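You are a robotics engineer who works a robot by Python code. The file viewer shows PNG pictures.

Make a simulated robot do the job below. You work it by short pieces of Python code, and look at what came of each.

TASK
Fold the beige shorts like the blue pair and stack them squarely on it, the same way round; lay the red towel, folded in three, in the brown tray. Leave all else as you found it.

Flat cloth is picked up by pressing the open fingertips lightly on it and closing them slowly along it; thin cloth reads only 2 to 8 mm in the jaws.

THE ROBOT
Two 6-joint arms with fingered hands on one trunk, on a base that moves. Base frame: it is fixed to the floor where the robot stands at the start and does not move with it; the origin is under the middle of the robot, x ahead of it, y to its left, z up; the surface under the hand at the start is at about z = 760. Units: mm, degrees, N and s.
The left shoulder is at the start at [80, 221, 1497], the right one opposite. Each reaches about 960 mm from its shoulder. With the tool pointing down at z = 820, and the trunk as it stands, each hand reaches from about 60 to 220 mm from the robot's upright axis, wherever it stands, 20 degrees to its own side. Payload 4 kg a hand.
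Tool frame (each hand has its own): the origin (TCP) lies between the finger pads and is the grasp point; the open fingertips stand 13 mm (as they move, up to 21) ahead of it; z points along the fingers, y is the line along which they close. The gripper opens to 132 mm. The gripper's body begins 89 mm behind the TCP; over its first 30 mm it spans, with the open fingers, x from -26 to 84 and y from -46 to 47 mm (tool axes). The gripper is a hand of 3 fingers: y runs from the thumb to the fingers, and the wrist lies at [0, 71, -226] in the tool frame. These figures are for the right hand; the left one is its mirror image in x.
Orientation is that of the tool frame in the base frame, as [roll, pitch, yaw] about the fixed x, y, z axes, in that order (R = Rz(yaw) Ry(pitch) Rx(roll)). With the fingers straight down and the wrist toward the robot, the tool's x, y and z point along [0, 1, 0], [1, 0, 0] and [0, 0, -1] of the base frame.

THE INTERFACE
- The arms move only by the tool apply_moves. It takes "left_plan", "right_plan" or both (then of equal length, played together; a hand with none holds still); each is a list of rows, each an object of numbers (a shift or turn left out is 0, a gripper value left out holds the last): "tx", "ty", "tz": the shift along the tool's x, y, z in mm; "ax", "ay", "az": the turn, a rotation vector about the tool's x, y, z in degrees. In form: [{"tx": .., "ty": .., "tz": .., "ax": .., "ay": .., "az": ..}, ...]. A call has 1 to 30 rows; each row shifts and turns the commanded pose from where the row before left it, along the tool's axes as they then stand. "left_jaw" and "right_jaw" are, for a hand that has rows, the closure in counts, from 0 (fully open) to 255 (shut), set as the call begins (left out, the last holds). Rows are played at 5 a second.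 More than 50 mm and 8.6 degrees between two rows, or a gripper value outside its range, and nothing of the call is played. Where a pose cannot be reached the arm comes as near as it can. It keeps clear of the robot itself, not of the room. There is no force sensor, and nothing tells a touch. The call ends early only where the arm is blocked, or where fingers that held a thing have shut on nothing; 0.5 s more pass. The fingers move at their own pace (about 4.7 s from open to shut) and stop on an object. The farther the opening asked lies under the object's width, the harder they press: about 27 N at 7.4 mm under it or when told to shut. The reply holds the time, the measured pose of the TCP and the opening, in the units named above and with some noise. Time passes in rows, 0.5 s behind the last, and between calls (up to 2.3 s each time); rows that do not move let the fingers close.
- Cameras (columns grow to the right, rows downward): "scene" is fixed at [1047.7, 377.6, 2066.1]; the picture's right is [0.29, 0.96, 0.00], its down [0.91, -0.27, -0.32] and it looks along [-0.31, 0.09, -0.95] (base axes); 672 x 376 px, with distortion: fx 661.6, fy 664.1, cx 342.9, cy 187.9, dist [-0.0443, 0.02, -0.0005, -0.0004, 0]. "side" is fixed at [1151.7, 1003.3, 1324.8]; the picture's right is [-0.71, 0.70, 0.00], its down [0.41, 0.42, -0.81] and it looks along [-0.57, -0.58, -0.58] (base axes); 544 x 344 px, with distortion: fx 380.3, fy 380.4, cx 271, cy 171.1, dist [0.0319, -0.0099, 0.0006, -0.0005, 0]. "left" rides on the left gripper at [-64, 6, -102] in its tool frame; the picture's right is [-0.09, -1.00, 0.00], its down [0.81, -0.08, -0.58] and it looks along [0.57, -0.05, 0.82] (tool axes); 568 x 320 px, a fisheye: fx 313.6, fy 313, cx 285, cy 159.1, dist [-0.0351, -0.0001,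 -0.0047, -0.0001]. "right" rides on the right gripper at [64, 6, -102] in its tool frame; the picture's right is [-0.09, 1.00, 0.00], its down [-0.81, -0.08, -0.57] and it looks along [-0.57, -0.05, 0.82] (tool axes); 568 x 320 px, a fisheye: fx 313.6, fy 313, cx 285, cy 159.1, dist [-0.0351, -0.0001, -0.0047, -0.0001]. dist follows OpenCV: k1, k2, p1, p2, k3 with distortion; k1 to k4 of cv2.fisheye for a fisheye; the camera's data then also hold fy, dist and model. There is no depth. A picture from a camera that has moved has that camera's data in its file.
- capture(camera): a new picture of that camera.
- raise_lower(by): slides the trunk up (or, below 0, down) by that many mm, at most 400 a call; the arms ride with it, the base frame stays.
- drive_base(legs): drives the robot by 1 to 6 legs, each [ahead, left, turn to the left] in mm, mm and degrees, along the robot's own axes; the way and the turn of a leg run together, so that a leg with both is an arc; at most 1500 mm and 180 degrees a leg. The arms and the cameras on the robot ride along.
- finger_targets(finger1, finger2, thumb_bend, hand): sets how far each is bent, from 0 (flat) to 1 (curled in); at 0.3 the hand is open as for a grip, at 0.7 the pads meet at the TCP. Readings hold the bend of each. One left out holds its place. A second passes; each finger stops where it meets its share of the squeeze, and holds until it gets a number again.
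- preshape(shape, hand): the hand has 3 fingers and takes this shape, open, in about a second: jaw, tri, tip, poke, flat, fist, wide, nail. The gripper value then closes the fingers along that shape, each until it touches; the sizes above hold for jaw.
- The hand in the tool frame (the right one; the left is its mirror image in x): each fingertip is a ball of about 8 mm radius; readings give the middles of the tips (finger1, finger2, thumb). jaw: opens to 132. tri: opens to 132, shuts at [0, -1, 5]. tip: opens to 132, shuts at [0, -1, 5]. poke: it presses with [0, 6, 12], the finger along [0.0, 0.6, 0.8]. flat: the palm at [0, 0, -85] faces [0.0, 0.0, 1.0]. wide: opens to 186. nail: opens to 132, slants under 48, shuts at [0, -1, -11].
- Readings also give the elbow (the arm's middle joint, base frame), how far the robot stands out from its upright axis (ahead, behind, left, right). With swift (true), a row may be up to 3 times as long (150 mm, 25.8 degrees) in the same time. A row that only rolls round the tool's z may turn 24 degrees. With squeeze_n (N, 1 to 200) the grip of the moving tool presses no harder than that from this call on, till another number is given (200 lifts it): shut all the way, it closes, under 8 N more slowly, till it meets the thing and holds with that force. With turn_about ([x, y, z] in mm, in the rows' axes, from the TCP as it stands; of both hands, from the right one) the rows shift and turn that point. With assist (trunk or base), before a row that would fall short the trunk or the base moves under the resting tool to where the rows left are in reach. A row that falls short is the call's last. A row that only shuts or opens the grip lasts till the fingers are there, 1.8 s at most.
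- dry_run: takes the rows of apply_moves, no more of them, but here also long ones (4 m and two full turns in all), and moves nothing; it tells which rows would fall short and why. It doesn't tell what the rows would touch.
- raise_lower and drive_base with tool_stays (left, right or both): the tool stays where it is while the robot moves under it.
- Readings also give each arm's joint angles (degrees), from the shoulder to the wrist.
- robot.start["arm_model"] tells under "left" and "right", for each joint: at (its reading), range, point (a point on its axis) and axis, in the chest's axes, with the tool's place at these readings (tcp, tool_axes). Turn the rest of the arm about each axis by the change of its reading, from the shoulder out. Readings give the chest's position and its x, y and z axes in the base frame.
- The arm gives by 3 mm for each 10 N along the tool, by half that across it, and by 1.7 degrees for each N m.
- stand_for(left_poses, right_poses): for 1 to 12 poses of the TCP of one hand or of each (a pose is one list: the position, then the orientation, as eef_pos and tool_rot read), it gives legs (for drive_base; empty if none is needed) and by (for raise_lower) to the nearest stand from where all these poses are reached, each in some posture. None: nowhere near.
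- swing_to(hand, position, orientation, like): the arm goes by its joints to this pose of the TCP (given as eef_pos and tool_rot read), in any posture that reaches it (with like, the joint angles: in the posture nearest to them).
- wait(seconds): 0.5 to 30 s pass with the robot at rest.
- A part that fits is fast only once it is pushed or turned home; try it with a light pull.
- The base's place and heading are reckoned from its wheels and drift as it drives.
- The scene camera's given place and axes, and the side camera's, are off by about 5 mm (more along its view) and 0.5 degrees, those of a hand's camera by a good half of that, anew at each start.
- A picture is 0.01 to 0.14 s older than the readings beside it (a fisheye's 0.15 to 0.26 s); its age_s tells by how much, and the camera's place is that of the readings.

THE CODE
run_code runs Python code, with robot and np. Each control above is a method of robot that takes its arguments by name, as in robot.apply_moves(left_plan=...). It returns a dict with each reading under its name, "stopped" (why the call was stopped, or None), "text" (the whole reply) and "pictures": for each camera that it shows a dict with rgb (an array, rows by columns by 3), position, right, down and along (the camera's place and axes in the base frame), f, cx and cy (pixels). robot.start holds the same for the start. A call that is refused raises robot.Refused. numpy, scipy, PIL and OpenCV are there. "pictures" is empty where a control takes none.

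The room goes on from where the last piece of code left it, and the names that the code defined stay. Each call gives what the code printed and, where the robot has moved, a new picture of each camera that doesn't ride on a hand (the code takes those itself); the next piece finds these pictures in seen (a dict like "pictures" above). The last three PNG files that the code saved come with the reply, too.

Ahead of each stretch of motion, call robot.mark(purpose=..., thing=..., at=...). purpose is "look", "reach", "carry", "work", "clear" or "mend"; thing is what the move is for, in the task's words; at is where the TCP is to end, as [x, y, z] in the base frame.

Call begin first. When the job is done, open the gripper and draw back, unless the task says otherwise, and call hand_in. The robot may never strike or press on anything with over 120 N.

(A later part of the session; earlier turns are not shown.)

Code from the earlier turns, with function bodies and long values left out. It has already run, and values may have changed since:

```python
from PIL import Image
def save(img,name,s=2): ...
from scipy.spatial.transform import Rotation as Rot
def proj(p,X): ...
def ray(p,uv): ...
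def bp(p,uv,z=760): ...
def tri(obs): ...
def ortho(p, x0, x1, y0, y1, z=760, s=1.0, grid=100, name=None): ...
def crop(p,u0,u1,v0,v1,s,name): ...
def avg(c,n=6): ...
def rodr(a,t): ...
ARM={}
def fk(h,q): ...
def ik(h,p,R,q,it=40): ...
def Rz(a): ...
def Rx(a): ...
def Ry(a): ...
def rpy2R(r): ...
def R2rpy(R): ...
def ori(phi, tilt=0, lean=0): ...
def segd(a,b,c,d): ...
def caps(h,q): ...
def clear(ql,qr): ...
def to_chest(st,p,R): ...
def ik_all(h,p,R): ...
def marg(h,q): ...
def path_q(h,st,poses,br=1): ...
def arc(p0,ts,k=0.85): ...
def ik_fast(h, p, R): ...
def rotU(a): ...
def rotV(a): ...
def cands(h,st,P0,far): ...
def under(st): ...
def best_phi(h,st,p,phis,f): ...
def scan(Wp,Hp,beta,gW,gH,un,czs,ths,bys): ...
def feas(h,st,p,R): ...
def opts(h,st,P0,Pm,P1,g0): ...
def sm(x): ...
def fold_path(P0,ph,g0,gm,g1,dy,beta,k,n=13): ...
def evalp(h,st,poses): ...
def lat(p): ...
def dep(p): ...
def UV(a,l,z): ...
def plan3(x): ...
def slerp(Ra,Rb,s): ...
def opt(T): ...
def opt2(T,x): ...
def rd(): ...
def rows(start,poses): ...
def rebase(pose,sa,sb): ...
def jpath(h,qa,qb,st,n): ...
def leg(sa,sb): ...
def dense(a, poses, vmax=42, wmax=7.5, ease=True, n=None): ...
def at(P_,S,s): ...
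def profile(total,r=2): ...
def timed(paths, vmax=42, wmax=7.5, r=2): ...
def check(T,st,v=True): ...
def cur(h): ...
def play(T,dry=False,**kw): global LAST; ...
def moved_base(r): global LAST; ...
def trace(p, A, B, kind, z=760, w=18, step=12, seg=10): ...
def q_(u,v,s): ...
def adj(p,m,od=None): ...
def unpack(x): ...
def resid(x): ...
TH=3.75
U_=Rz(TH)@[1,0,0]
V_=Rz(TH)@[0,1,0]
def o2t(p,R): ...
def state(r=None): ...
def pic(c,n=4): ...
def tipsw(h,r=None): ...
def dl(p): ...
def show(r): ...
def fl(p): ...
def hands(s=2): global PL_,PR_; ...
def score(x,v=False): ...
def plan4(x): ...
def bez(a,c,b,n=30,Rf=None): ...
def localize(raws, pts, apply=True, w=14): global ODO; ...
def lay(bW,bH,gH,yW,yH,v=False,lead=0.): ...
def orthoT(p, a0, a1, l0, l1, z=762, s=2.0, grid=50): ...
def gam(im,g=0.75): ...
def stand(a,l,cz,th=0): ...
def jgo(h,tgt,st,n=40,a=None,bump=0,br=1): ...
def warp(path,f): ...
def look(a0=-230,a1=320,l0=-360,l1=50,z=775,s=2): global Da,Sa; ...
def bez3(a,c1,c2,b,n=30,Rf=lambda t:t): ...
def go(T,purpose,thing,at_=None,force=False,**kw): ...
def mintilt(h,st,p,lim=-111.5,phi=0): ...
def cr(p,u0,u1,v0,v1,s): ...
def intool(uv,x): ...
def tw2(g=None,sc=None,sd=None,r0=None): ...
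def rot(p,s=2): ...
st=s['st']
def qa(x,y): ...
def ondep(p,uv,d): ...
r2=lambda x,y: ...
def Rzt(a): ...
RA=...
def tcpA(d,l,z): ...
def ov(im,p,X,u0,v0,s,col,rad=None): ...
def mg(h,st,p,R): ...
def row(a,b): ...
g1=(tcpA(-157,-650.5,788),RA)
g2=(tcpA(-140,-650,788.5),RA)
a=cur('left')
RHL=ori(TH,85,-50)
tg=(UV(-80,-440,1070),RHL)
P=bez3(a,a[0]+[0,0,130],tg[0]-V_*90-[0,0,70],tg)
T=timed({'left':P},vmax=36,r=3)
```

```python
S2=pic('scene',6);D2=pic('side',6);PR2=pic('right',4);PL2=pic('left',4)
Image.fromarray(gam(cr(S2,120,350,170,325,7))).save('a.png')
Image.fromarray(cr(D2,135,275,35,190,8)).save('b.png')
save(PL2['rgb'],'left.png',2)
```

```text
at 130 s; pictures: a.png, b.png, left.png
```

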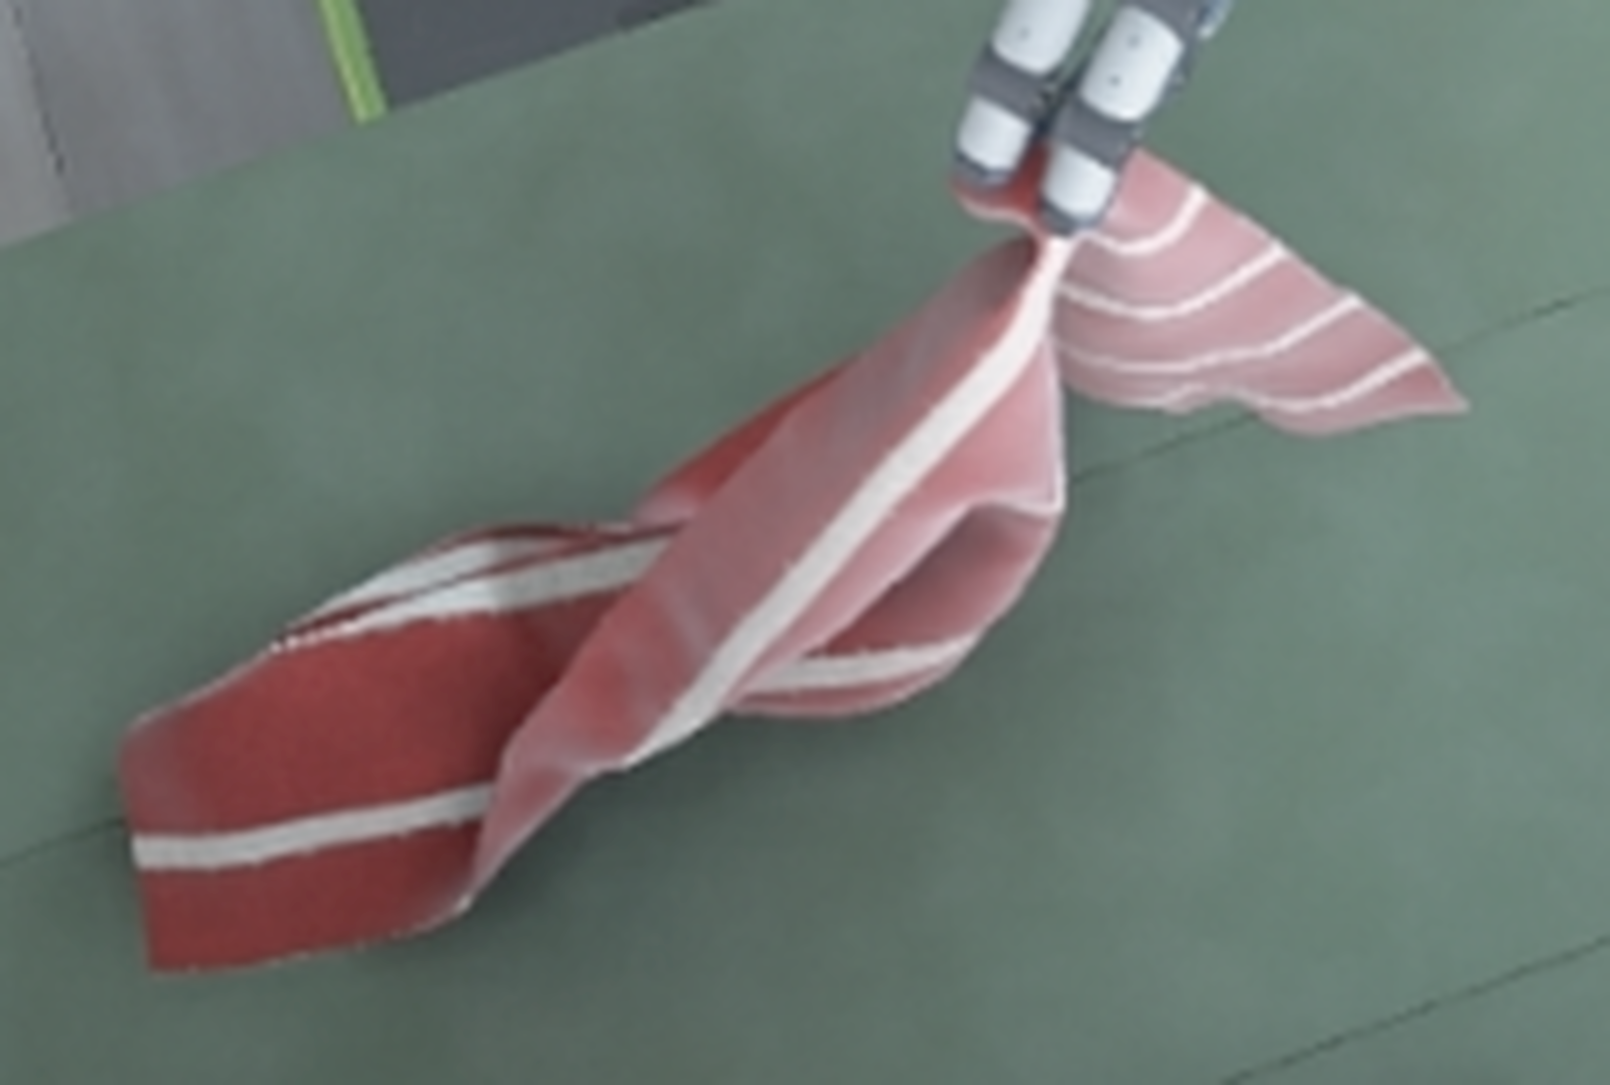

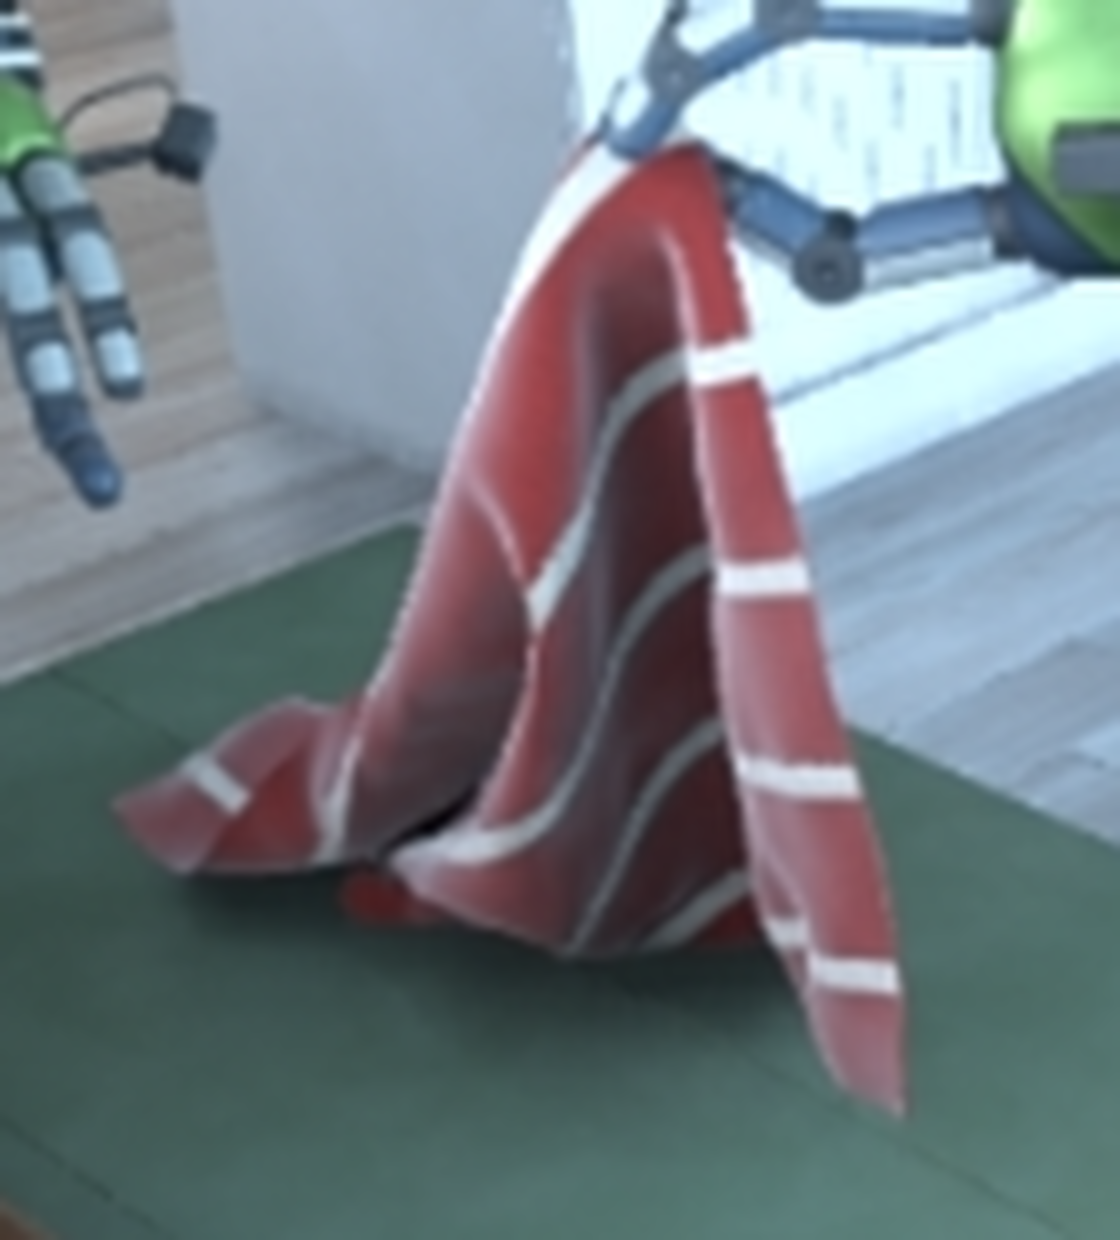

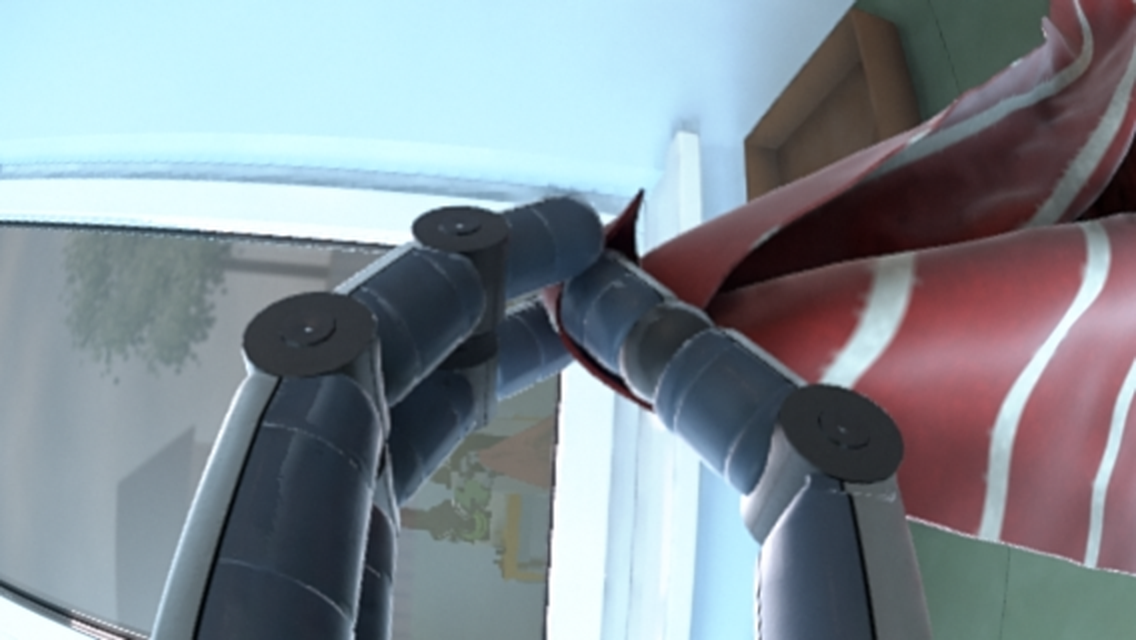

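```python
qs=lambda x,y: np.array([120+(x+.5)/7-.5,170+(y+.5)/7-.5]); qd=lambda x,y: np.array([135+(x+.5)/8-.5,35+(y+.5)/8-.5])
XE,e=tri([(S2,qs(1467,407)),(D2,qd(903,1115))]);print('E',dl(XE),e)
XB,e=tri([(S2,qs(150,968)),(D2,qd(115,803)),(PR2,q_(380,218,2))]);print('B',dl(XB),e)
pts=[]
for s_,d_ in (((1200,192),(757,357)),((1280,250),(806,575)),((1357,298),(857,780)),((1422,352),(898,977))):
    X,e=tri([(S2,qs(*s_)),(D2,qd(*d_))]);pts.append(X);print(dl(X),e)
print(np.linalg.norm(np.diff(np.array(pts+[XE]),axis=0),axis=1), np.linalg.norm(pts[0]-cur('left')[0]), np.linalg.norm(XB-cur('left')[0]))
def RLu(rho,yaw,de=0): return ori(TH+yaw,rho)@Rzt(-180+de)
def RRu(rho,yaw,de=0): return ori(TH+yaw,rho)@Rzt(180-de)
def tab(h,st_,p,Rs):
    o=[]
    for R in Rs:
        q,L=mg(h,st_,p,R)
        o.append('     x     ' if q is None or L>712 else '%3d(%4d%4d)'%(marg(h,q),q[4],q[5]))
    return ' '.join(o)
for bd in (-594,-470):
  st_=stand(bd,-475,1440,0); print('base',bd)
  for (d,z) in ((-80,1300),(-220,1240),(-60,1080),(100,930),(-60,800)):
    print((d,z),'Lu',tab('left',st_,UV(d,-520+140,z),[RLu(r,-25,15) for r in (0,30,50,70,90)]))
    print((d,z),'Rd',tab('right',st_,UV(d,-520-140,z),[ori(TH+25,r) for r in (0,30,50,70,90)]))
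    print((d,z),'Ru',tab('right',st_,UV(d,-520-140,z),[RRu(r,25,15) for r in (0,30,50,70,90)]))
```

```text
E [ -66.62 -352.53  809.99] [0.6, 0.6]
B [ -55.25 -755.91  763.92] [2.3, 1.7, 3.5]
[ -81.51 -409.48 1021.03] [0.5, 0.5]
[ -79.48 -393.72  964.04] [0.2, 0.2]
[ -78.08 -376.55  907.53] [0.1, 0.1]
[ -75.22 -361.43  849.68] [0.0, 0.0]
[59.16 59.08 59.86 41.57] 57.72437054952382 440.56336957175483
base -594
(-80, 1300) Lu -15(-130 173)   1(-104 168)  -4( -75 159)  -2( -42 136)   6( -27  72)
(-80, 1300) Rd -48(-163-152) -61(-176-101) -50(-165  -9) -28(-143  -7)  -5(-111 -15)
(-80, 1300) Ru -17(-132 171)   2(-105 166)  -3( -79 154)   0( -54 127)   8( -43  83)
(-220, 1240) Lu -23(-138 179)      x           x           x        1( -39  30)
(-220, 1240) Rd -39(-154-170) -54(-169 179)      x           x           x     
(-220, 1240) Ru -25(-140-179)      x           x       -9( -70 100)   3( -70  71)
(-60, 1080) Lu  11( -98 160)  15( -63 147)  17( -38 120)  27( -33  62)  17( -52  25)
(-60, 1080) Rd -45(-160 -49) -29(-144 -28)  -9(-124 -24)  14( -98 -27)  19( -69 -38)
(-60, 1080) Ru  12(-102 151)  16( -71 135)  18( -54 109)  28( -52  72)  28( -64  43)
(100, 930) Lu  26( -65 145)  50( -41 121)  66( -32  76)  28( -48  30)      x     
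(100, 930) Rd      x        5(-109 -24)  22( -92 -26)  44( -70 -32)  68( -45 -49)
(100, 930) Ru  35( -70 136)  59( -49 112)  67( -44  76)  38( -57  40)      x     
(-60, 800) Lu  27( -54 144)  56( -28  96)  41( -37  38)  17( -66  11)      x     
(-60, 800) Rd  -4(-119 -20)  15( -99 -23)  38( -76 -28)  54( -51 -43)  55( -33 -81)
(-60, 800) Ru  41( -60 130)  57( -44  87)  56( -53  49)  34( -77  23)      x     
base -470
(-80, 1300) Lu -31(-146-174)      x           x           x       -6( -29  49)
(-80, 1300) Rd -34(-149-175) -46(-161 169)      x           x           x     
(-80, 1300) Ru -31(-146-168)      x           x           x       -4( -59  82)
(-220, 1240) Lu      x           x           x           x      -45(-111-123)
(-220, 1240) Rd -25(-140 179)      x           x           x           x     
(-220, 1240) Ru      x           x           x           x      -10(-125 118)
(-60, 1080) Lu   6(-102 164)  -1( -58 148)   4( -31 110)  16( -35  46)  12( -57  17)
(-60, 1080) Rd -53(-168 -73) -35(-150 -28) -10(-125 -25)   0( -94 -34)   7( -69 -54)
(-60, 1080) Ru   5(-106 153)   0( -73 129)   5( -63  98)  17( -68  69)  31( -78  48)
(100, 930) Lu  20( -73 151)  40( -42 127)  46( -31  78)  29( -46  31)  11( -75  11)
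(100, 930) Rd -22(-137 -27)  -4(-119 -25)  16( -98 -26)  40( -72 -34)  48( -48 -52)
(100, 930) Ru  31( -78 140)  40( -53 113)  47( -48  78)  42( -60  45)  22( -83  24)
(-60, 800) Lu  22( -53 149)  39( -23  91)  32( -38  29)  15( -68   8)      x     
(-60, 800) Rd -12(-127 -19)  15( -99 -22)  40( -73 -30)  37( -49 -53)  39( -40 -95)
(-60, 800) Ru  42( -60 129)  39( -49  79)  40( -64  48)  27( -87  28)      x
at 130 s; pictures: none, as the robot has not moved
```

```python
for cz in (1440,1530):
  st_=(st[0],st[1],st[2],cz); print('chest',cz)
  for (d,z) in ((0,1310),(250,1310),(230,1220),(60,1050),(-100,900),(-190,800)):
    print((d,z),'Lu',tab('left',st_,UV(d,-455,z),[RLu(r,-30,20) for r in (10,30,50,70,90)]))
    print((d,z),'Ru',tab('right',st_,UV(d,-730,z),[RRu(r,25,10) for r in (10,30,50,70,90)]))
    print((d,z),'Rd',tab('right',st_,UV(d,-730,z),[ori(TH+25,r) for r in (10,30,50,70,90)]))
print(ARM['left']['rng'],ARM['right']['rng'])
```

```text
chest 1440
(0, 1310) Lu   2(-112 164)  11( -95 160)  12( -70 152)  12( -42 132)  20( -26  75)
(0, 1310) Ru  -2(-117 163)  10( -99 161)  13( -76 151)  14( -55 130)  22( -45  93)
(0, 1310) Rd -51(-166-100) -51(-166 -56) -41(-156 -24) -21(-136 -17)   4(-110 -21)
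(250, 1310) Lu  29( -74 142)  31( -67 140)  41( -51 130)  64( -35 100)  38( -37  48)
(250, 1310) Ru  28( -82 143)  30( -73 141)  40( -57 131)  63( -43 106)  38( -45  66)
(250, 1310) Rd      x           x       -4(-119 -29)   8(-106 -27)  28( -86 -29)
(230, 1220) Lu  29( -74 142)  34( -63 137)  49( -46 122)  65( -34  84)  28( -44  35)
(230, 1220) Ru  29( -80 142)  34( -69 137)  48( -54 123)  65( -44  92)  30( -52  55)
(230, 1220) Rd      x       -5(-120 -32)   0(-115 -30)  14(-100 -29)  35( -79 -33)
(60, 1050) Lu  24( -76 147)  35( -57 136)  43( -37 109)  50( -34  54)  17( -56  18)
(60, 1050) Ru  31( -83 140)  41( -67 129)  43( -54 105)  53( -54  72)  26( -69  46)
(60, 1050) Rd -24(-139 -40) -15(-130 -35)   0(-114 -33)  22( -92 -36)  43( -69 -47)
(-100, 900) Lu  25( -59 146)  38( -35 125)  45( -25  62)  19( -46  15)   6( -77  -2)
(-100, 900) Ru  36( -71 125)  37( -61 102)  47( -64  74)  37( -77  52)  16( -98  35)
(-100, 900) Rd -16(-131 -37)   0(-115 -36)  20( -94 -41)  38( -73 -54)  47( -58 -77)
(-190, 800) Lu  25( -40 146)  43( -16 103)  16( -29  13)   1( -61  -6)      x     
(-190, 800) Ru  41( -61 107)  42( -64  78)  34( -80  55)  16( -98  39)      x     
(-190, 800) Rd  -2(-117 -33)  17( -97 -38)  38( -76 -50)  41( -61 -75)  45( -59-105)
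chest 1530
(0, 1310) Lu  11(-102 160)  17( -83 154)  16( -57 142)  20( -32 109)  30( -32  45)
(0, 1310) Ru   6(-108 156)  19( -89 151)  17( -68 137)  21( -53 109)  32( -52  74)
(0, 1310) Rd -47(-162 -74) -42(-157 -45) -29(-144 -29)  -7(-122 -26)  16( -96 -31)
(250, 1310) Lu  32( -69 139)  36( -60 135)  52( -45 119)  71( -34  80)  27( -46  33)
(250, 1310) Ru  31( -77 140)  36( -66 135)  51( -52 120)  66( -44  89)  29( -53  52)
(250, 1310) Rd      x           x        2(-112 -30)  17( -97 -30)  37( -77 -34)
(230, 1220) Lu  33( -65 138)  41( -54 130)  64( -39 107)  55( -36  60)  20( -57  22)
(230, 1220) Ru  34( -72 137)  43( -61 128)  63( -49 108)  55( -47  73)  24( -64  42)
(230, 1220) Rd      x        3(-111 -31)   8(-106 -31)  25( -89 -33)  46( -68 -40)
(60, 1050) Lu  30( -64 141)  46( -45 125)  57( -32  84)  34( -42  33)  12( -71   7)
(60, 1050) Ru  38( -72 133)  52( -58 116)  57( -52  87)  45( -61  56)  23( -83  33)
(60, 1050) Rd -12(-127 -34)  -2(-117 -34)  14(-100 -35)  35( -79 -41)  57( -57 -57)
(-100, 900) Lu  32( -45 139)  54( -25 103)  36( -31  32)  12( -60   3)      x     
(-100, 900) Ru  51( -60 115)  53( -56  86)  48( -66  58)  28( -86  36)      x     
(-100, 900) Rd  -2(-117 -32)  14(-100 -35)  35( -79 -43)  51( -60 -61)  53( -49 -92)
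(-190, 800) Lu  37( -26 134)  49( -16  48)   5( -44   0)      x           x     
(-190, 800) Ru  50( -52  93)  49( -61  61)  33( -81  38)      x           x     
(-190, 800) Rd  12(-102 -29)  31( -83 -36)  48( -61 -53)  48( -48 -85)  45( -51-126)
[[-107.  107.]
 [ -66.  124.]
 [   2.  147.]
 [-164.  164.]
 [-115.  115.]
 [-172.  172.]] [[-107.  107.]
 [ -66.  124.]
 [   2.  147.]
 [-164.  164.]
 [-115.  115.]
 [-172.  172.]]
at 130 s; pictures: none, as the robot has not moved
```

```python
a=cur('left')
tgp=UV(20,-420,1300)
P=[]
for t in np.linspace(0,1,41):
    u_=1-(1-t)**2.0
    p=a[0]+(tgp-a[0])*np.array([t,t,u_])
    Rb=slerp(a[1],ori(TH-30,68),t)
    P.append((p,Rb@Rzt(-160*t)))
T=timed({'left':P},vmax=36,wmax=8.2,r=2)
Q=check(T,st); print(Q['left'][::3].round())
play(T,dry=True)
```

```text
left 22 rows; Lmax 410 margin 11.3 max dq [1.42 2.83 1.23 5.84 6.21 9.71] zmin 1077.6 end [ -5.96   9.96 131.45  53.84 -46.49 129.38]
clear [318, 318, 318, 318, 318, 318, 318, 318, 318, 318, 318, 318, 318, 318, 318, 318, 318, 318, 318, 318, 318, 318]
[[  -4.  -11.  123.   36.  -81.  -39.]
 [  -2.   -3.  126.   46.  -97.  -15.]
 [   0.    4.  127.   61. -104.   14.]
 [   2.    9.  127.   73.  -99.   41.]
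 [   2.   11.  127.   79.  -88.   65.]
 [   0.   11.  129.   77.  -73.   86.]
 [  -3.   10.  130.   67.  -56.  110.]
 [  -6.   10.  131.   54.  -46.  129.]]
every row is in reach
left fingertips at the last pose, as now bent (base frame): [[796.0, 393.0, 1299.0], [783.0, 375.0, 1291.0], [789.0, 381.0, 1303.0]]
at 130 s; pictures: scene, side
```

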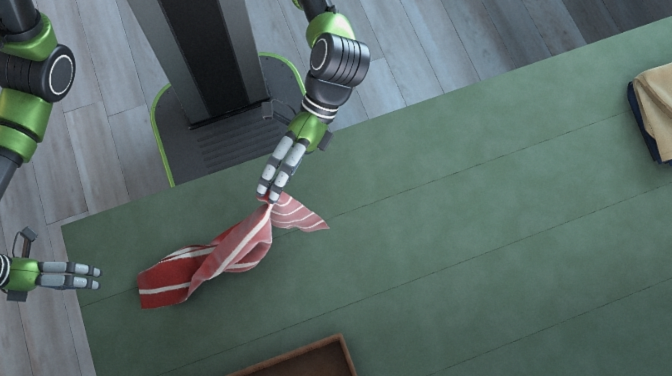

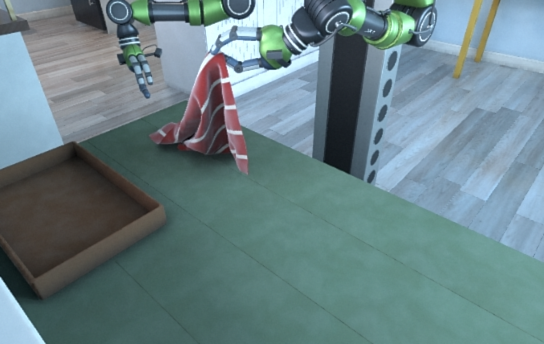

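```python
tgp=UV(0,-420,1300)
P=[]
for t in np.linspace(0,1,41):
    u_=1-(1-t)**2.0
    p=a[0]+(tgp-a[0])*np.array([t,t,u_])
    Rb=slerp(a[1],ori(TH-30,70),t)
    P.append((p,Rb@Rzt(-160*t)))
T=timed({'left':P},vmax=36,wmax=8.2,r=2)
Q=check(T,st)
go(T,'work','red towel (hang it, turn its next corner to the right hand)')
```

```text
left 22 rows; Lmax 410 margin 11.8 max dq [1.51 2.63 1.37 5.7  6.09 9.62] zmin 1077.6 end [ -6.27   6.36 134.47  55.57 -44.43 127.31]
clear [318, 318, 318, 318, 318, 318, 318, 318, 318, 318, 318, 318, 318, 318, 318, 318, 318, 318, 318, 318, 318, 318]
t 135.4 stopped None stand [ 176.31  300.05    4.02 1440.2 ]
  left pos [ 764.75  386.02 1300.4 ] dl [  -0.84 -421.83 1300.4 ] err [-0.72 -1.88  0.4 ] gap 0.0 bend [0.72, 0.71, 0.7] 
     tips [[-11.7, 2.7, 4.7], [12.4, 4.2, 5.4], [-0.3, -4.0, 4.2]] tipz [1300.26 1290.81 1302.61] q [ -7.    6.6 134.6  55.4 -44.2 127. ]
  right pos [690.86   0.53 880.1 ] dl [ -99.78 -801.66  880.1 ] err [ 0.33 -1.65  0.1 ] gap 38.0 bend [0.59, 0.59, 0.58] 
     tips [[11.5, 27.2, 4.7], [-11.8, 25.6, 4.6], [-0.5, -27.6, 4.4]] tipz [901.36 899.98 853.98] q [  37.1    9.6   83.2   19.5  -98.1 -104.5]
at 136 s; pictures: scene, side
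```

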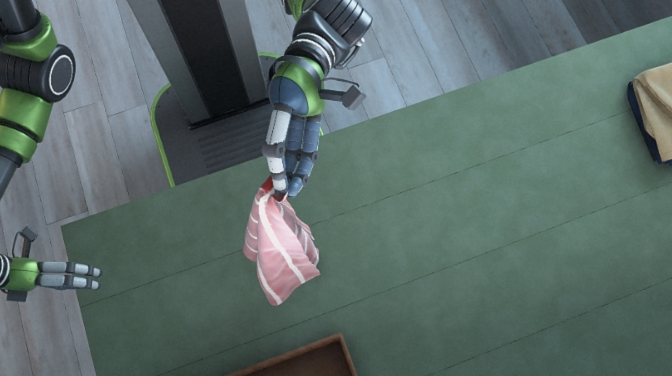

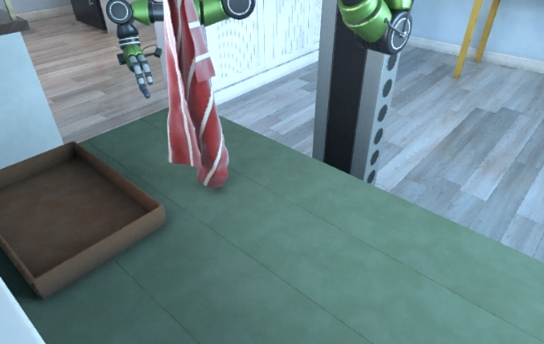

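```python
S3=pic('scene',3);D3=pic('side',3)
Image.fromarray(gam(cr(S3,225,345,155,315,8))).save('a.png')
Image.fromarray(cr(D3,140,250,0,200,7)).save('b.png')
PL3=pic('left',2);save(PL3['rgb'],'left.png',2)
```

```text
at 138 s; pictures: a.png, b.png, left.png
```

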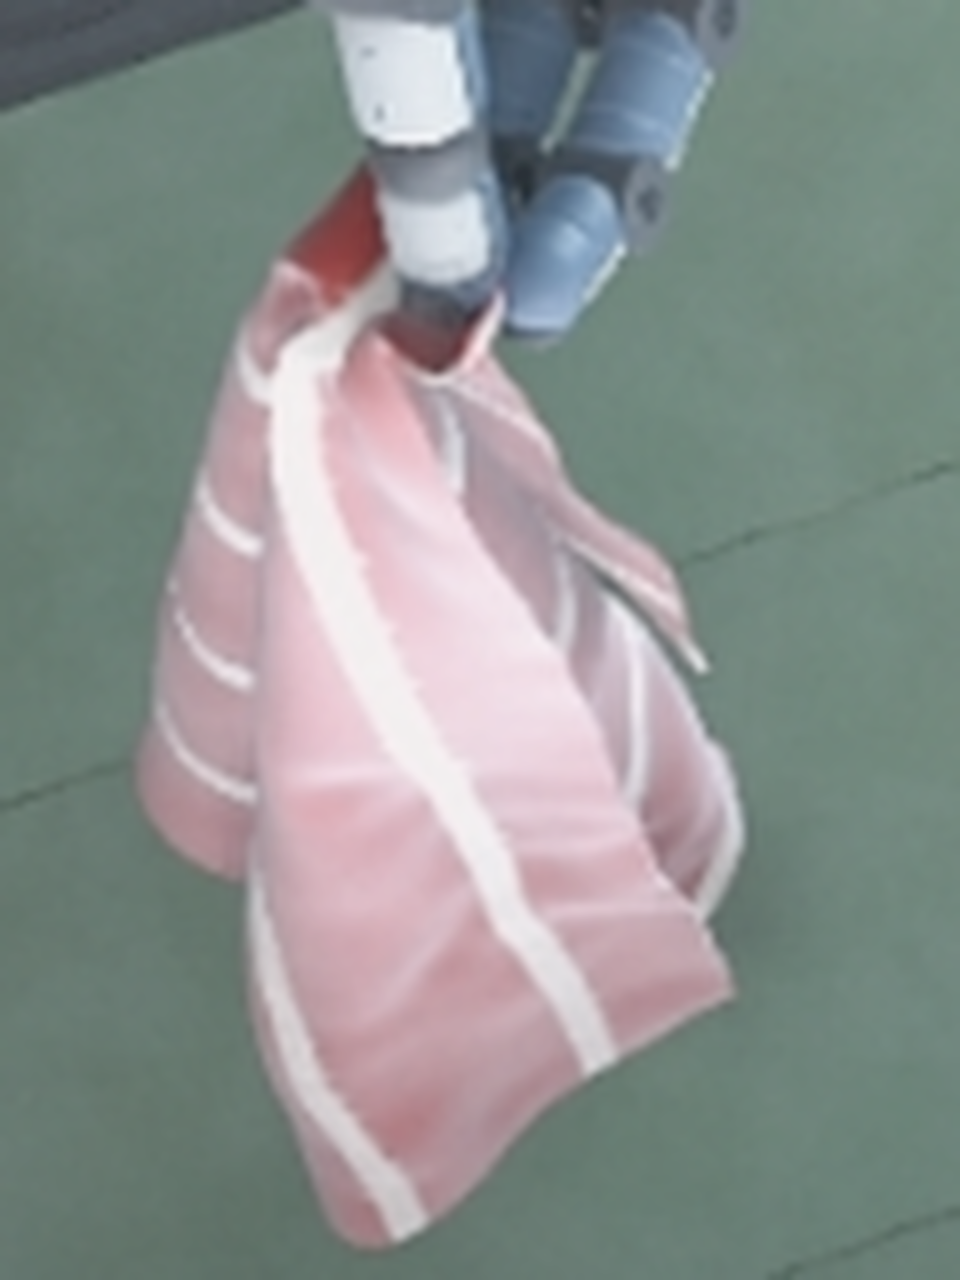

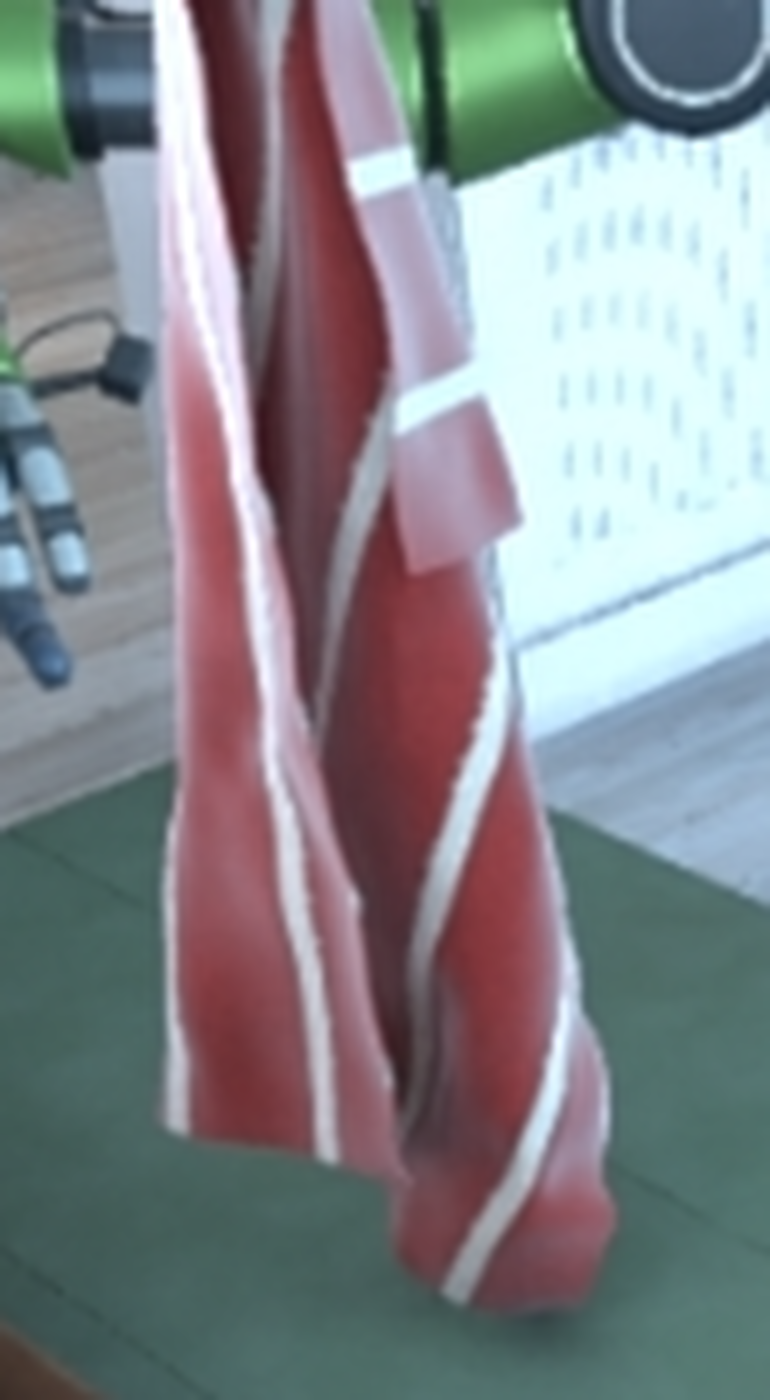

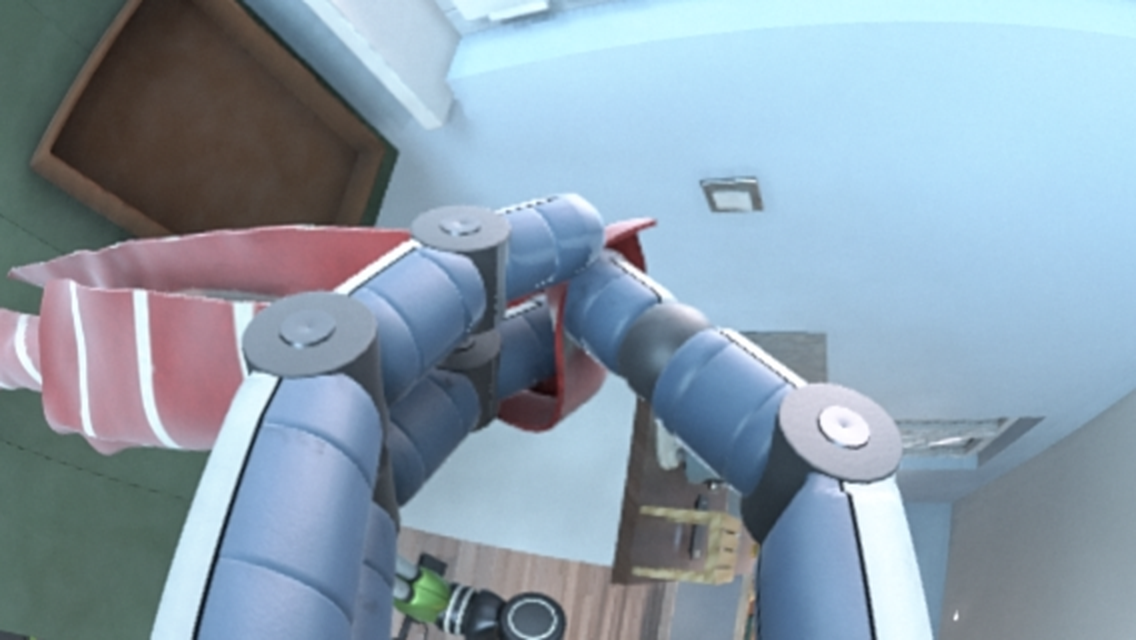

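```python
qs=lambda x,y: np.array([225+(x+.5)/8-.5,155+(y+.5)/8-.5]); qd=lambda x,y: np.array([140+(x+.5)/7-.5,(y+.5)/7-.5])
XE,e=tri([(S3,qs(705,672)),(D3,qd(520,522))]);print('E',dl(XE),e)
XB,e=tri([(S3,qs(732,995)),(D3,qd(408,1180))]);print('B',dl(XB),e, np.linalg.norm(XB-cur('left')[0]))
X1,e=tri([(S3,qs(603,1066)),(D3,qd(328,1162))]);print('s1 end',dl(X1),e, np.linalg.norm(X1-cur('left')[0]))
X2,e=tri([(S3,qs(412,1232)),(D3,qd(178,1133))]);print('s2 end',dl(X2),e, np.linalg.norm(X2-cur('left')[0]))
a=cur('left');b=cur('right')
endL=(UV(-165,-520,1130),RLu(68,-25,30))
PLp=bez3(a,UV(190,-270,1370),UV(80,-350,1200),endL,n=40)
def Rcu(yaw,pitch): return ori(TH+yaw,90-pitch)@Rzt(90)   # right hand, camera up
print(Rcu(0,0).round(2))
endR=(UV(-245,-715,900),Rcu(50,15))
PRp=jgo('right',endR,st,n=40)
T=timed({'left':PLp,'right':PRp},vmax=40,wmax=8.2,r=2)
Q=check(T,st); print(np.array([dl(p[0]) for p in T['left']]).round()[::2]); print(Q['right'][::4].round())
play(T,dry=True)
```

```text
E [  -7.25 -391.96 1052.87] [16.8, 16.8]
B [  27.51 -411.75  848.45] [0.4, 0.4] 452.4574214092728
s1 end [  32.33 -445.83  842.65] [0.4, 0.4] 459.2145586325136
s2 end [  52.49 -499.94  839.85] [0.1, 0.1] 469.9818337515234
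[[ 0.    0.07  1.  ]
 [ 0.   -1.    0.07]
 [ 1.    0.   -0.  ]]
left 18 rows; Lmax 438 margin 13.1 max dq [ 8.4   5.42  4.6  23.29  8.06 22.24] zmin 1130.0 end [-42.96 -25.66 133.83  16.76  -5.24 135.4 ]
right 18 rows; Lmax 587 margin -22.1 max dq [1.27 1.5  0.41 3.02 3.02 6.36] zmin 880.4 end [  52.94  -10.25   88.4    58.4  -137.05  -21.74]
clear [318, 318, 318, 318, 318, 318, 318, 318, 318, 318, 318, 318, 312, 294, 258, 221, 191, 174]
[[  10. -412. 1303.]
 [  57. -375. 1316.]
 [  91. -347. 1311.]
 [  94. -342. 1288.]
 [  65. -361. 1250.]
 [  12. -397. 1209.]
 [ -45. -436. 1177.]
 [-104. -478. 1150.]
 [-155. -513. 1133.]]
[[  37.    9.   83.   20.  -98. -103.]
 [  41.    4.   84.   30. -108.  -82.]
 [  46.   -2.   86.   41. -120.  -58.]
 [  50.   -7.   87.   51. -130.  -37.]
 [  53.  -10.   88.   58. -137.  -23.]]
right hand would fall short: row 8, 9, 10, 11, 12, 13, 14, 15, 16, 17 (row 8: joint 5 at its end (1 is at the shoulder); short by 7.0 mm and 4.0 degrees; the last pose is in reach with the trunk moved by -500.0 mm; with assist the robot looks for a place from which the rows are in reach)
left fingertips at the last pose, as now bent (base frame): [[616.0, 283.0, 1131.0], [605.0, 266.0, 1119.0], [610.0, 271.0, 1132.0]]
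right fingertips at the last pose, as now bent (base frame): [[564.0, 66.0, 910.0], [560.0, 62.0, 887.0], [518.0, 96.0, 899.0]]
at 138 s; pictures: scene, side
```

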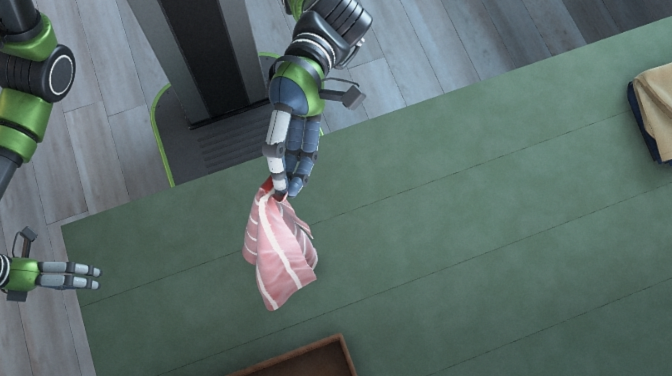

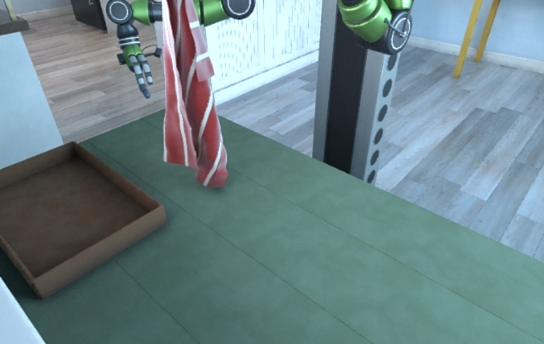

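```python
XE,e=tri([(S3,qs(705,672)),(D3,qd(412,572))]);print('E',dl(XE),e)
def Rcu(yaw,pitch,roll=90): return ori(TH+yaw,90-pitch)@Rzt(roll)
for (d,l,z) in ((-200,-575,860),(-100,-520,860),(0,-450,860),(0,-450,950),(50,-350,860)):
    print((d,l,z))
    for yaw in (-20,0,20,40):
        print('  yaw',yaw,'up',tab('right',st,UV(d,l,z),[Rcu(yaw,p_,90) for p_ in (-20,0,20,40)]),'| dn',tab('right',st,UV(d,l,z),[Rcu(yaw,p_,-90) for p_ in (0,20,40)]))
```

```text
E [   4.96 -400.53 1045.58] [0.6, 0.6]
(-200, -575, 860)
  yaw -20 up  16( -70-124)  39( -49-132)  21( -30-150)  19( -22 152) | dn  -4(-119  34)  -1(-116  13)   0(-114  -7)
  yaw 0 up   3( -67 -90)   5( -38 -73)  30( -19 -17)  31( -33  54) | dn  12(-102  32)  17( -97   7)  18( -96 -17)
  yaw 20 up  24( -90 -65)  38( -76 -36)  34( -67  -4)  35( -69  29) | dn  38( -76  36)  34( -68   4)  35( -69 -29)
  yaw 40 up   5(-109 -59)  12(-102 -32)  17( -97  -7)  19( -95  17) | dn   6( -39  72)  30( -20  17)  31( -33 -54)
(-100, -520, 860)
  yaw -20 up   6( -67-117)  27( -38-126)  10( -20-161)  35( -26 136) | dn   5(-109  37)   7(-107  10)   6(-108 -11)
  yaw 0 up   0( -65 -91)   6( -33 -70)  45( -15   3)  44( -34  69) | dn  23( -91  30)  27( -87   2)  24( -90 -23)
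  yaw 20 up  34( -80 -70)  52( -59 -36)  48( -52   3)  46( -60  41) | dn  48( -66  33)  49( -59  -2)  47( -66 -37)
  yaw 40 up      x       28( -86 -30)  32( -82   0)  29( -85  26) | dn  22( -37  58)  45( -23  -4)  44( -39 -60)
(0, -450, 860)
  yaw -20 up      x       20( -39-119)  10( -17-161)  35( -26 136) | dn      x           x       13(-101  -5)
  yaw 0 up      x        2( -32 -74)  63( -12  10)  61( -32  76) | dn      x       32( -82   4)  28( -86 -22)
  yaw 20 up      x       45( -51 -41)  64( -43   6)  60( -54  46) | dn  47( -64  36)  56( -58  -3)  49( -65 -37)
  yaw 40 up      x       38( -76 -35)  43( -71   0)  38( -76  29) | dn  28( -39  52)  63( -28  -8)  61( -42 -58)
(0, -450, 950)
  yaw -20 up   8( -48-124)  24( -25-147)  16( -23 155)  41( -41 130) | dn   7(-107  25)   7(-107   0)   3(-111 -20)
  yaw 0 up   1( -45 -87)  20( -16 -54)  51( -19  63)  45( -45  88) | dn  27( -87  15)  27( -87 -12)  20( -94 -35)
  yaw 20 up  34( -61 -58)  60( -45 -18)  52( -47  28)  47( -63  60) | dn  54( -60  15)  53( -61 -21)  40( -74 -50)
  yaw 40 up  29( -85 -48)  40( -74 -14)  39( -75  16)  30( -84  42) | dn  50( -29  27)  51( -32 -38)  45( -53 -72)
(50, -350, 860)
  yaw -20 up      x           x       32( -24-139)  16( -22 155) | dn      x           x           x     
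  yaw 0 up      x           x       27(  -6 -34)  63( -24  86) | dn      x           x           x     
  yaw 20 up      x           x       55( -33   1)  63( -43  49) | dn      x       42( -62   5)  47( -67 -27)
  yaw 40 up      x           x       44( -59  -4)  49( -65  29) | dn      x       54( -36  -1)  62( -46 -46)
at 138 s; pictures: none, as the robot has not moved
```

```python
for de in (20,45,70):
    for yaw in (-30,-10,10):
        print(de,yaw,tab('left',st,UV(-135,-500,1130),[RLu(r,yaw,de) for r in (40,55,70,85)]))
```

```text
20 -30   6( -53 155)   9( -27 141)  16( -11  66)   8( -29   5)
20 -10   0( -56-172)  11( -36-155)  18( -26-113)  23( -34 -72)
20 10  15( -71-153)  19( -60-139)  27( -55-121)  36( -56-102)
45 -30   7( -67 126)   8( -46 106)  14( -33  69)  23( -36  23)
45 -10   7( -60 152)   9( -36 153)   0( -12 172)   5( -14 -72)
45 10  -5( -67 177)  -1( -52-173)  17( -41-154)  30( -39-129)
70 -30   9( -85 105)   8( -68  87)  12( -52  62)  20( -46  29)
70 -10   7( -74 125)   7( -52 116)  11( -28 104)  19(  -7  55)
70 10  10( -73 147)  11( -56 149)  12( -40 159)  -4( -29-176)
at 138 s; pictures: none, as the robot has not moved
```

```python
a=cur('left');b=cur('right')
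endL=(UV(-105,-490,1125),RLu(55,-25,40))
PLp=bez3(a,UV(270,-190,1400),UV(170,-280,1220),endL,n=40)
endR=(UV(-245,-640,890),Rcu(25,15))
PRp=jgo('right',endR,st,n=40)
T=timed({'left':PLp,'right':PRp},vmax=42,wmax=8.2,r=2)
Q=check(T,st); print(np.array([dl(p[0]) for p in T['left']]).round()[::2]); print(Q['right'][::4].round());print(np.array([dl(p[0]) for p in T['right']]).round()[::4])
play(T,dry=True)
```

```text
left 20 rows; Lmax 506 margin 12.0 max dq [6.18 5.11 6.31 5.56 4.53 3.17] zmin 1125.0 end [-25.51 -14.49 134.98  39.61 -39.97 115.03]
right 20 rows; Lmax 587 margin 8.2 max dq [0.73 2.77 1.25 3.48 0.62 6.03] zmin 874.4 end [  47.2   -31.54  101.45   70.5  -106.85  -15.42]
clear [318, 318, 318, 318, 318, 318, 318, 318, 317, 316, 315, 309, 296, 276, 255, 238, 227, 223, 224, 221]
[[  10. -412. 1304.]
 [  60. -369. 1319.]
 [ 120. -318. 1329.]
 [ 154. -289. 1320.]
 [ 155. -287. 1293.]
 [ 126. -310. 1254.]
 [  74. -352. 1212.]
 [  16. -397. 1177.]
 [ -44. -443. 1149.]
 [ -95. -482. 1129.]]
[[  37.    9.   83.   20.  -98. -103.]
 [  39.    1.   87.   30. -100.  -86.]
 [  41.  -10.   92.   43. -102.  -62.]
 [  44.  -21.   97.   57. -104.  -39.]
 [  46.  -28.  100.   66. -106.  -22.]]
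[[-101. -797.  879.]
 [-122. -761.  875.]
 [-157. -720.  875.]
 [-198. -683.  879.]
 [-231. -654.  886.]]
right hand would fall short: row 15, 16, 17, 18, 19 (row 15: the arm would meet the robot's body; short by 7.0 mm and 3.0 degrees; the last pose is in reach with the trunk moved by 100.0 mm; with assist the robot looks for a place from which the rows are in reach)
left fingertips at the last pose, as now bent (base frame): [[675.0, 316.0, 1126.0], [660.0, 302.0, 1113.0], [668.0, 304.0, 1125.0]]
right fingertips at the last pose, as now bent (base frame): [[553.0, 131.0, 900.0], [547.0, 129.0, 877.0], [524.0, 177.0, 889.0]]
at 138 s; pictures: scene, side
```

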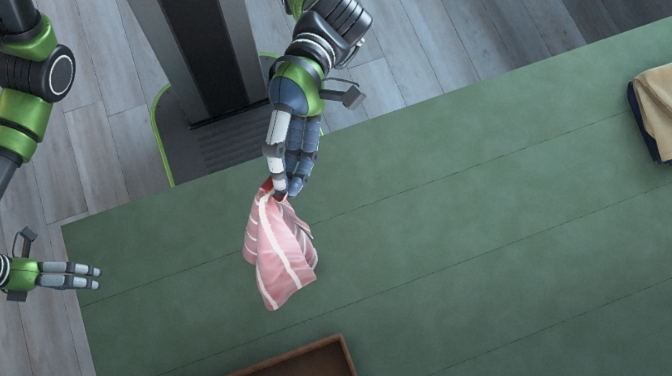

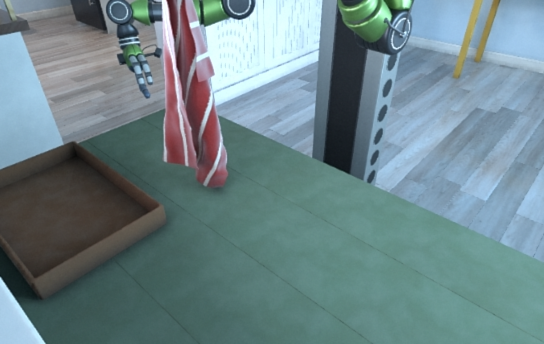

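```python
for pz in ((UV(-130,-540,860),Rcu(30,15)),(UV(-175,-565,870),Rcu(30,15)),(UV(-200,-670,890),Rcu(30,20,75))):
    print(robot.dry_run(right_plan=rows(b,[pz]))['text'].split('\n')[0], mg('right',st,*pz))
endR=(UV(-200,-670,890),Rcu(30,20,75))
PRp=jgo('right',endR,st,n=40)
T=timed({'left':PLp,'right':PRp},vmax=42,wmax=8.2,r=2)
Q=check(T,st)
go(T,'work','red towel (trail it so its second corner stands clear)')
```

```text
every row is in reach (array([  5.45, -17.94,  87.61,  83.61, -73.21,  -8.04]), np.float64(570.4192057081071))
right hand would fall short: row 1 (row 1: the arm would meet the robot's body; short by 9.0 mm and 4.0 degrees; another posture of the arm reaches the last pose; with assist the robot looks for a place from which the rows are in reach) (array([ 14.23, -24.23,  93.75,  80.83, -81.35,  -9.33]), np.float64(545.9966917328104))
every row is in reach (array([  40.53,  -22.94,  102.94,   60.22, -106.43,  -17.32]), np.float64(506.6055485523881))
left 19 rows; Lmax 506 margin 12.0 max dq [6.2  5.13 6.58 5.57 4.54 3.64] zmin 1125.0 end [-25.51 -14.49 134.98  39.61 -39.97 115.03]
right 19 rows; Lmax 587 margin 8.6 max dq [0.33 2.56 1.58 3.25 0.69 6.9 ] zmin 879.9 end [  40.53  -22.94  102.94   60.22 -106.43  -17.32]
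clear [318, 318, 318, 318, 318, 318, 318, 318, 318, 317, 316, 312, 300, 283, 270, 263, 264, 243, 230]
t 142.8 stopped None stand [ 176.31  300.05    4.02 1440.2 ]
  left pos [ 665.54  310.21 1124.5 ] dl [-104.8  -490.99 1124.5 ] err [ 0.27 -0.97 -0.5 ] gap 0.0 bend [0.72, 0.71, 0.7] 
     tips [[-11.9, 1.9, 5.1], [12.4, 4.2, 5.4], [-0.3, -4.0, 4.2]] tipz [1126.69 1112.23 1124.78] q [-26.1 -14.  134.6  39.3 -39.6 115.1]
  right pos [582.43 124.84 890.4 ] dl [-199.86 -670.52  890.4 ] err [ 0.18 -0.51  0.4 ] gap 38.0 bend [0.59, 0.59, 0.58] 
     tips [[11.5, 27.2, 4.7], [-11.8, 25.6, 4.6], [-0.5, -27.6, 4.4]] tipz [905.77 884.27 881.79] q [  41.2  -22.6  103.    60.4 -106.9  -17.2]
at 143 s; pictures: scene, side
```

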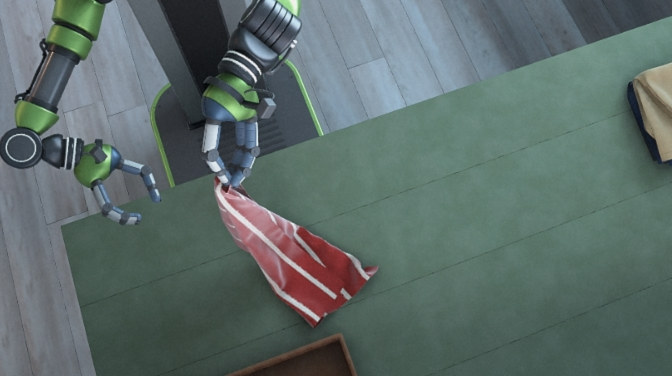

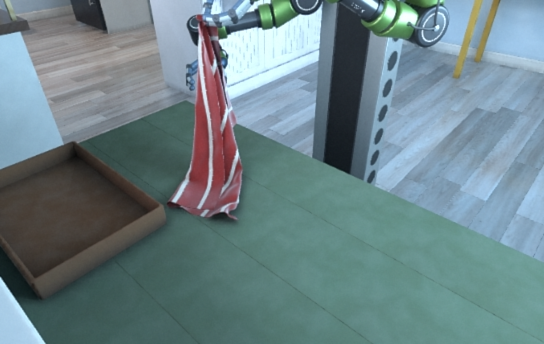

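```python
S3=pic('scene',3);D3=pic('side',3);PL3=pic('left',2);PR3=pic('right',2)
A_=gam(cr(S3,195,390,160,340,6));B_=cr(D3,155,265,10,226,5)
Image.fromarray(np.hstack([A_,B_])).save('a.png')
save(PL3['rgb'],'left.png',2);save(PR3['rgb'],'right.png',2)
```

```text
at 144 s; pictures: a.png, left.png, right.png
```

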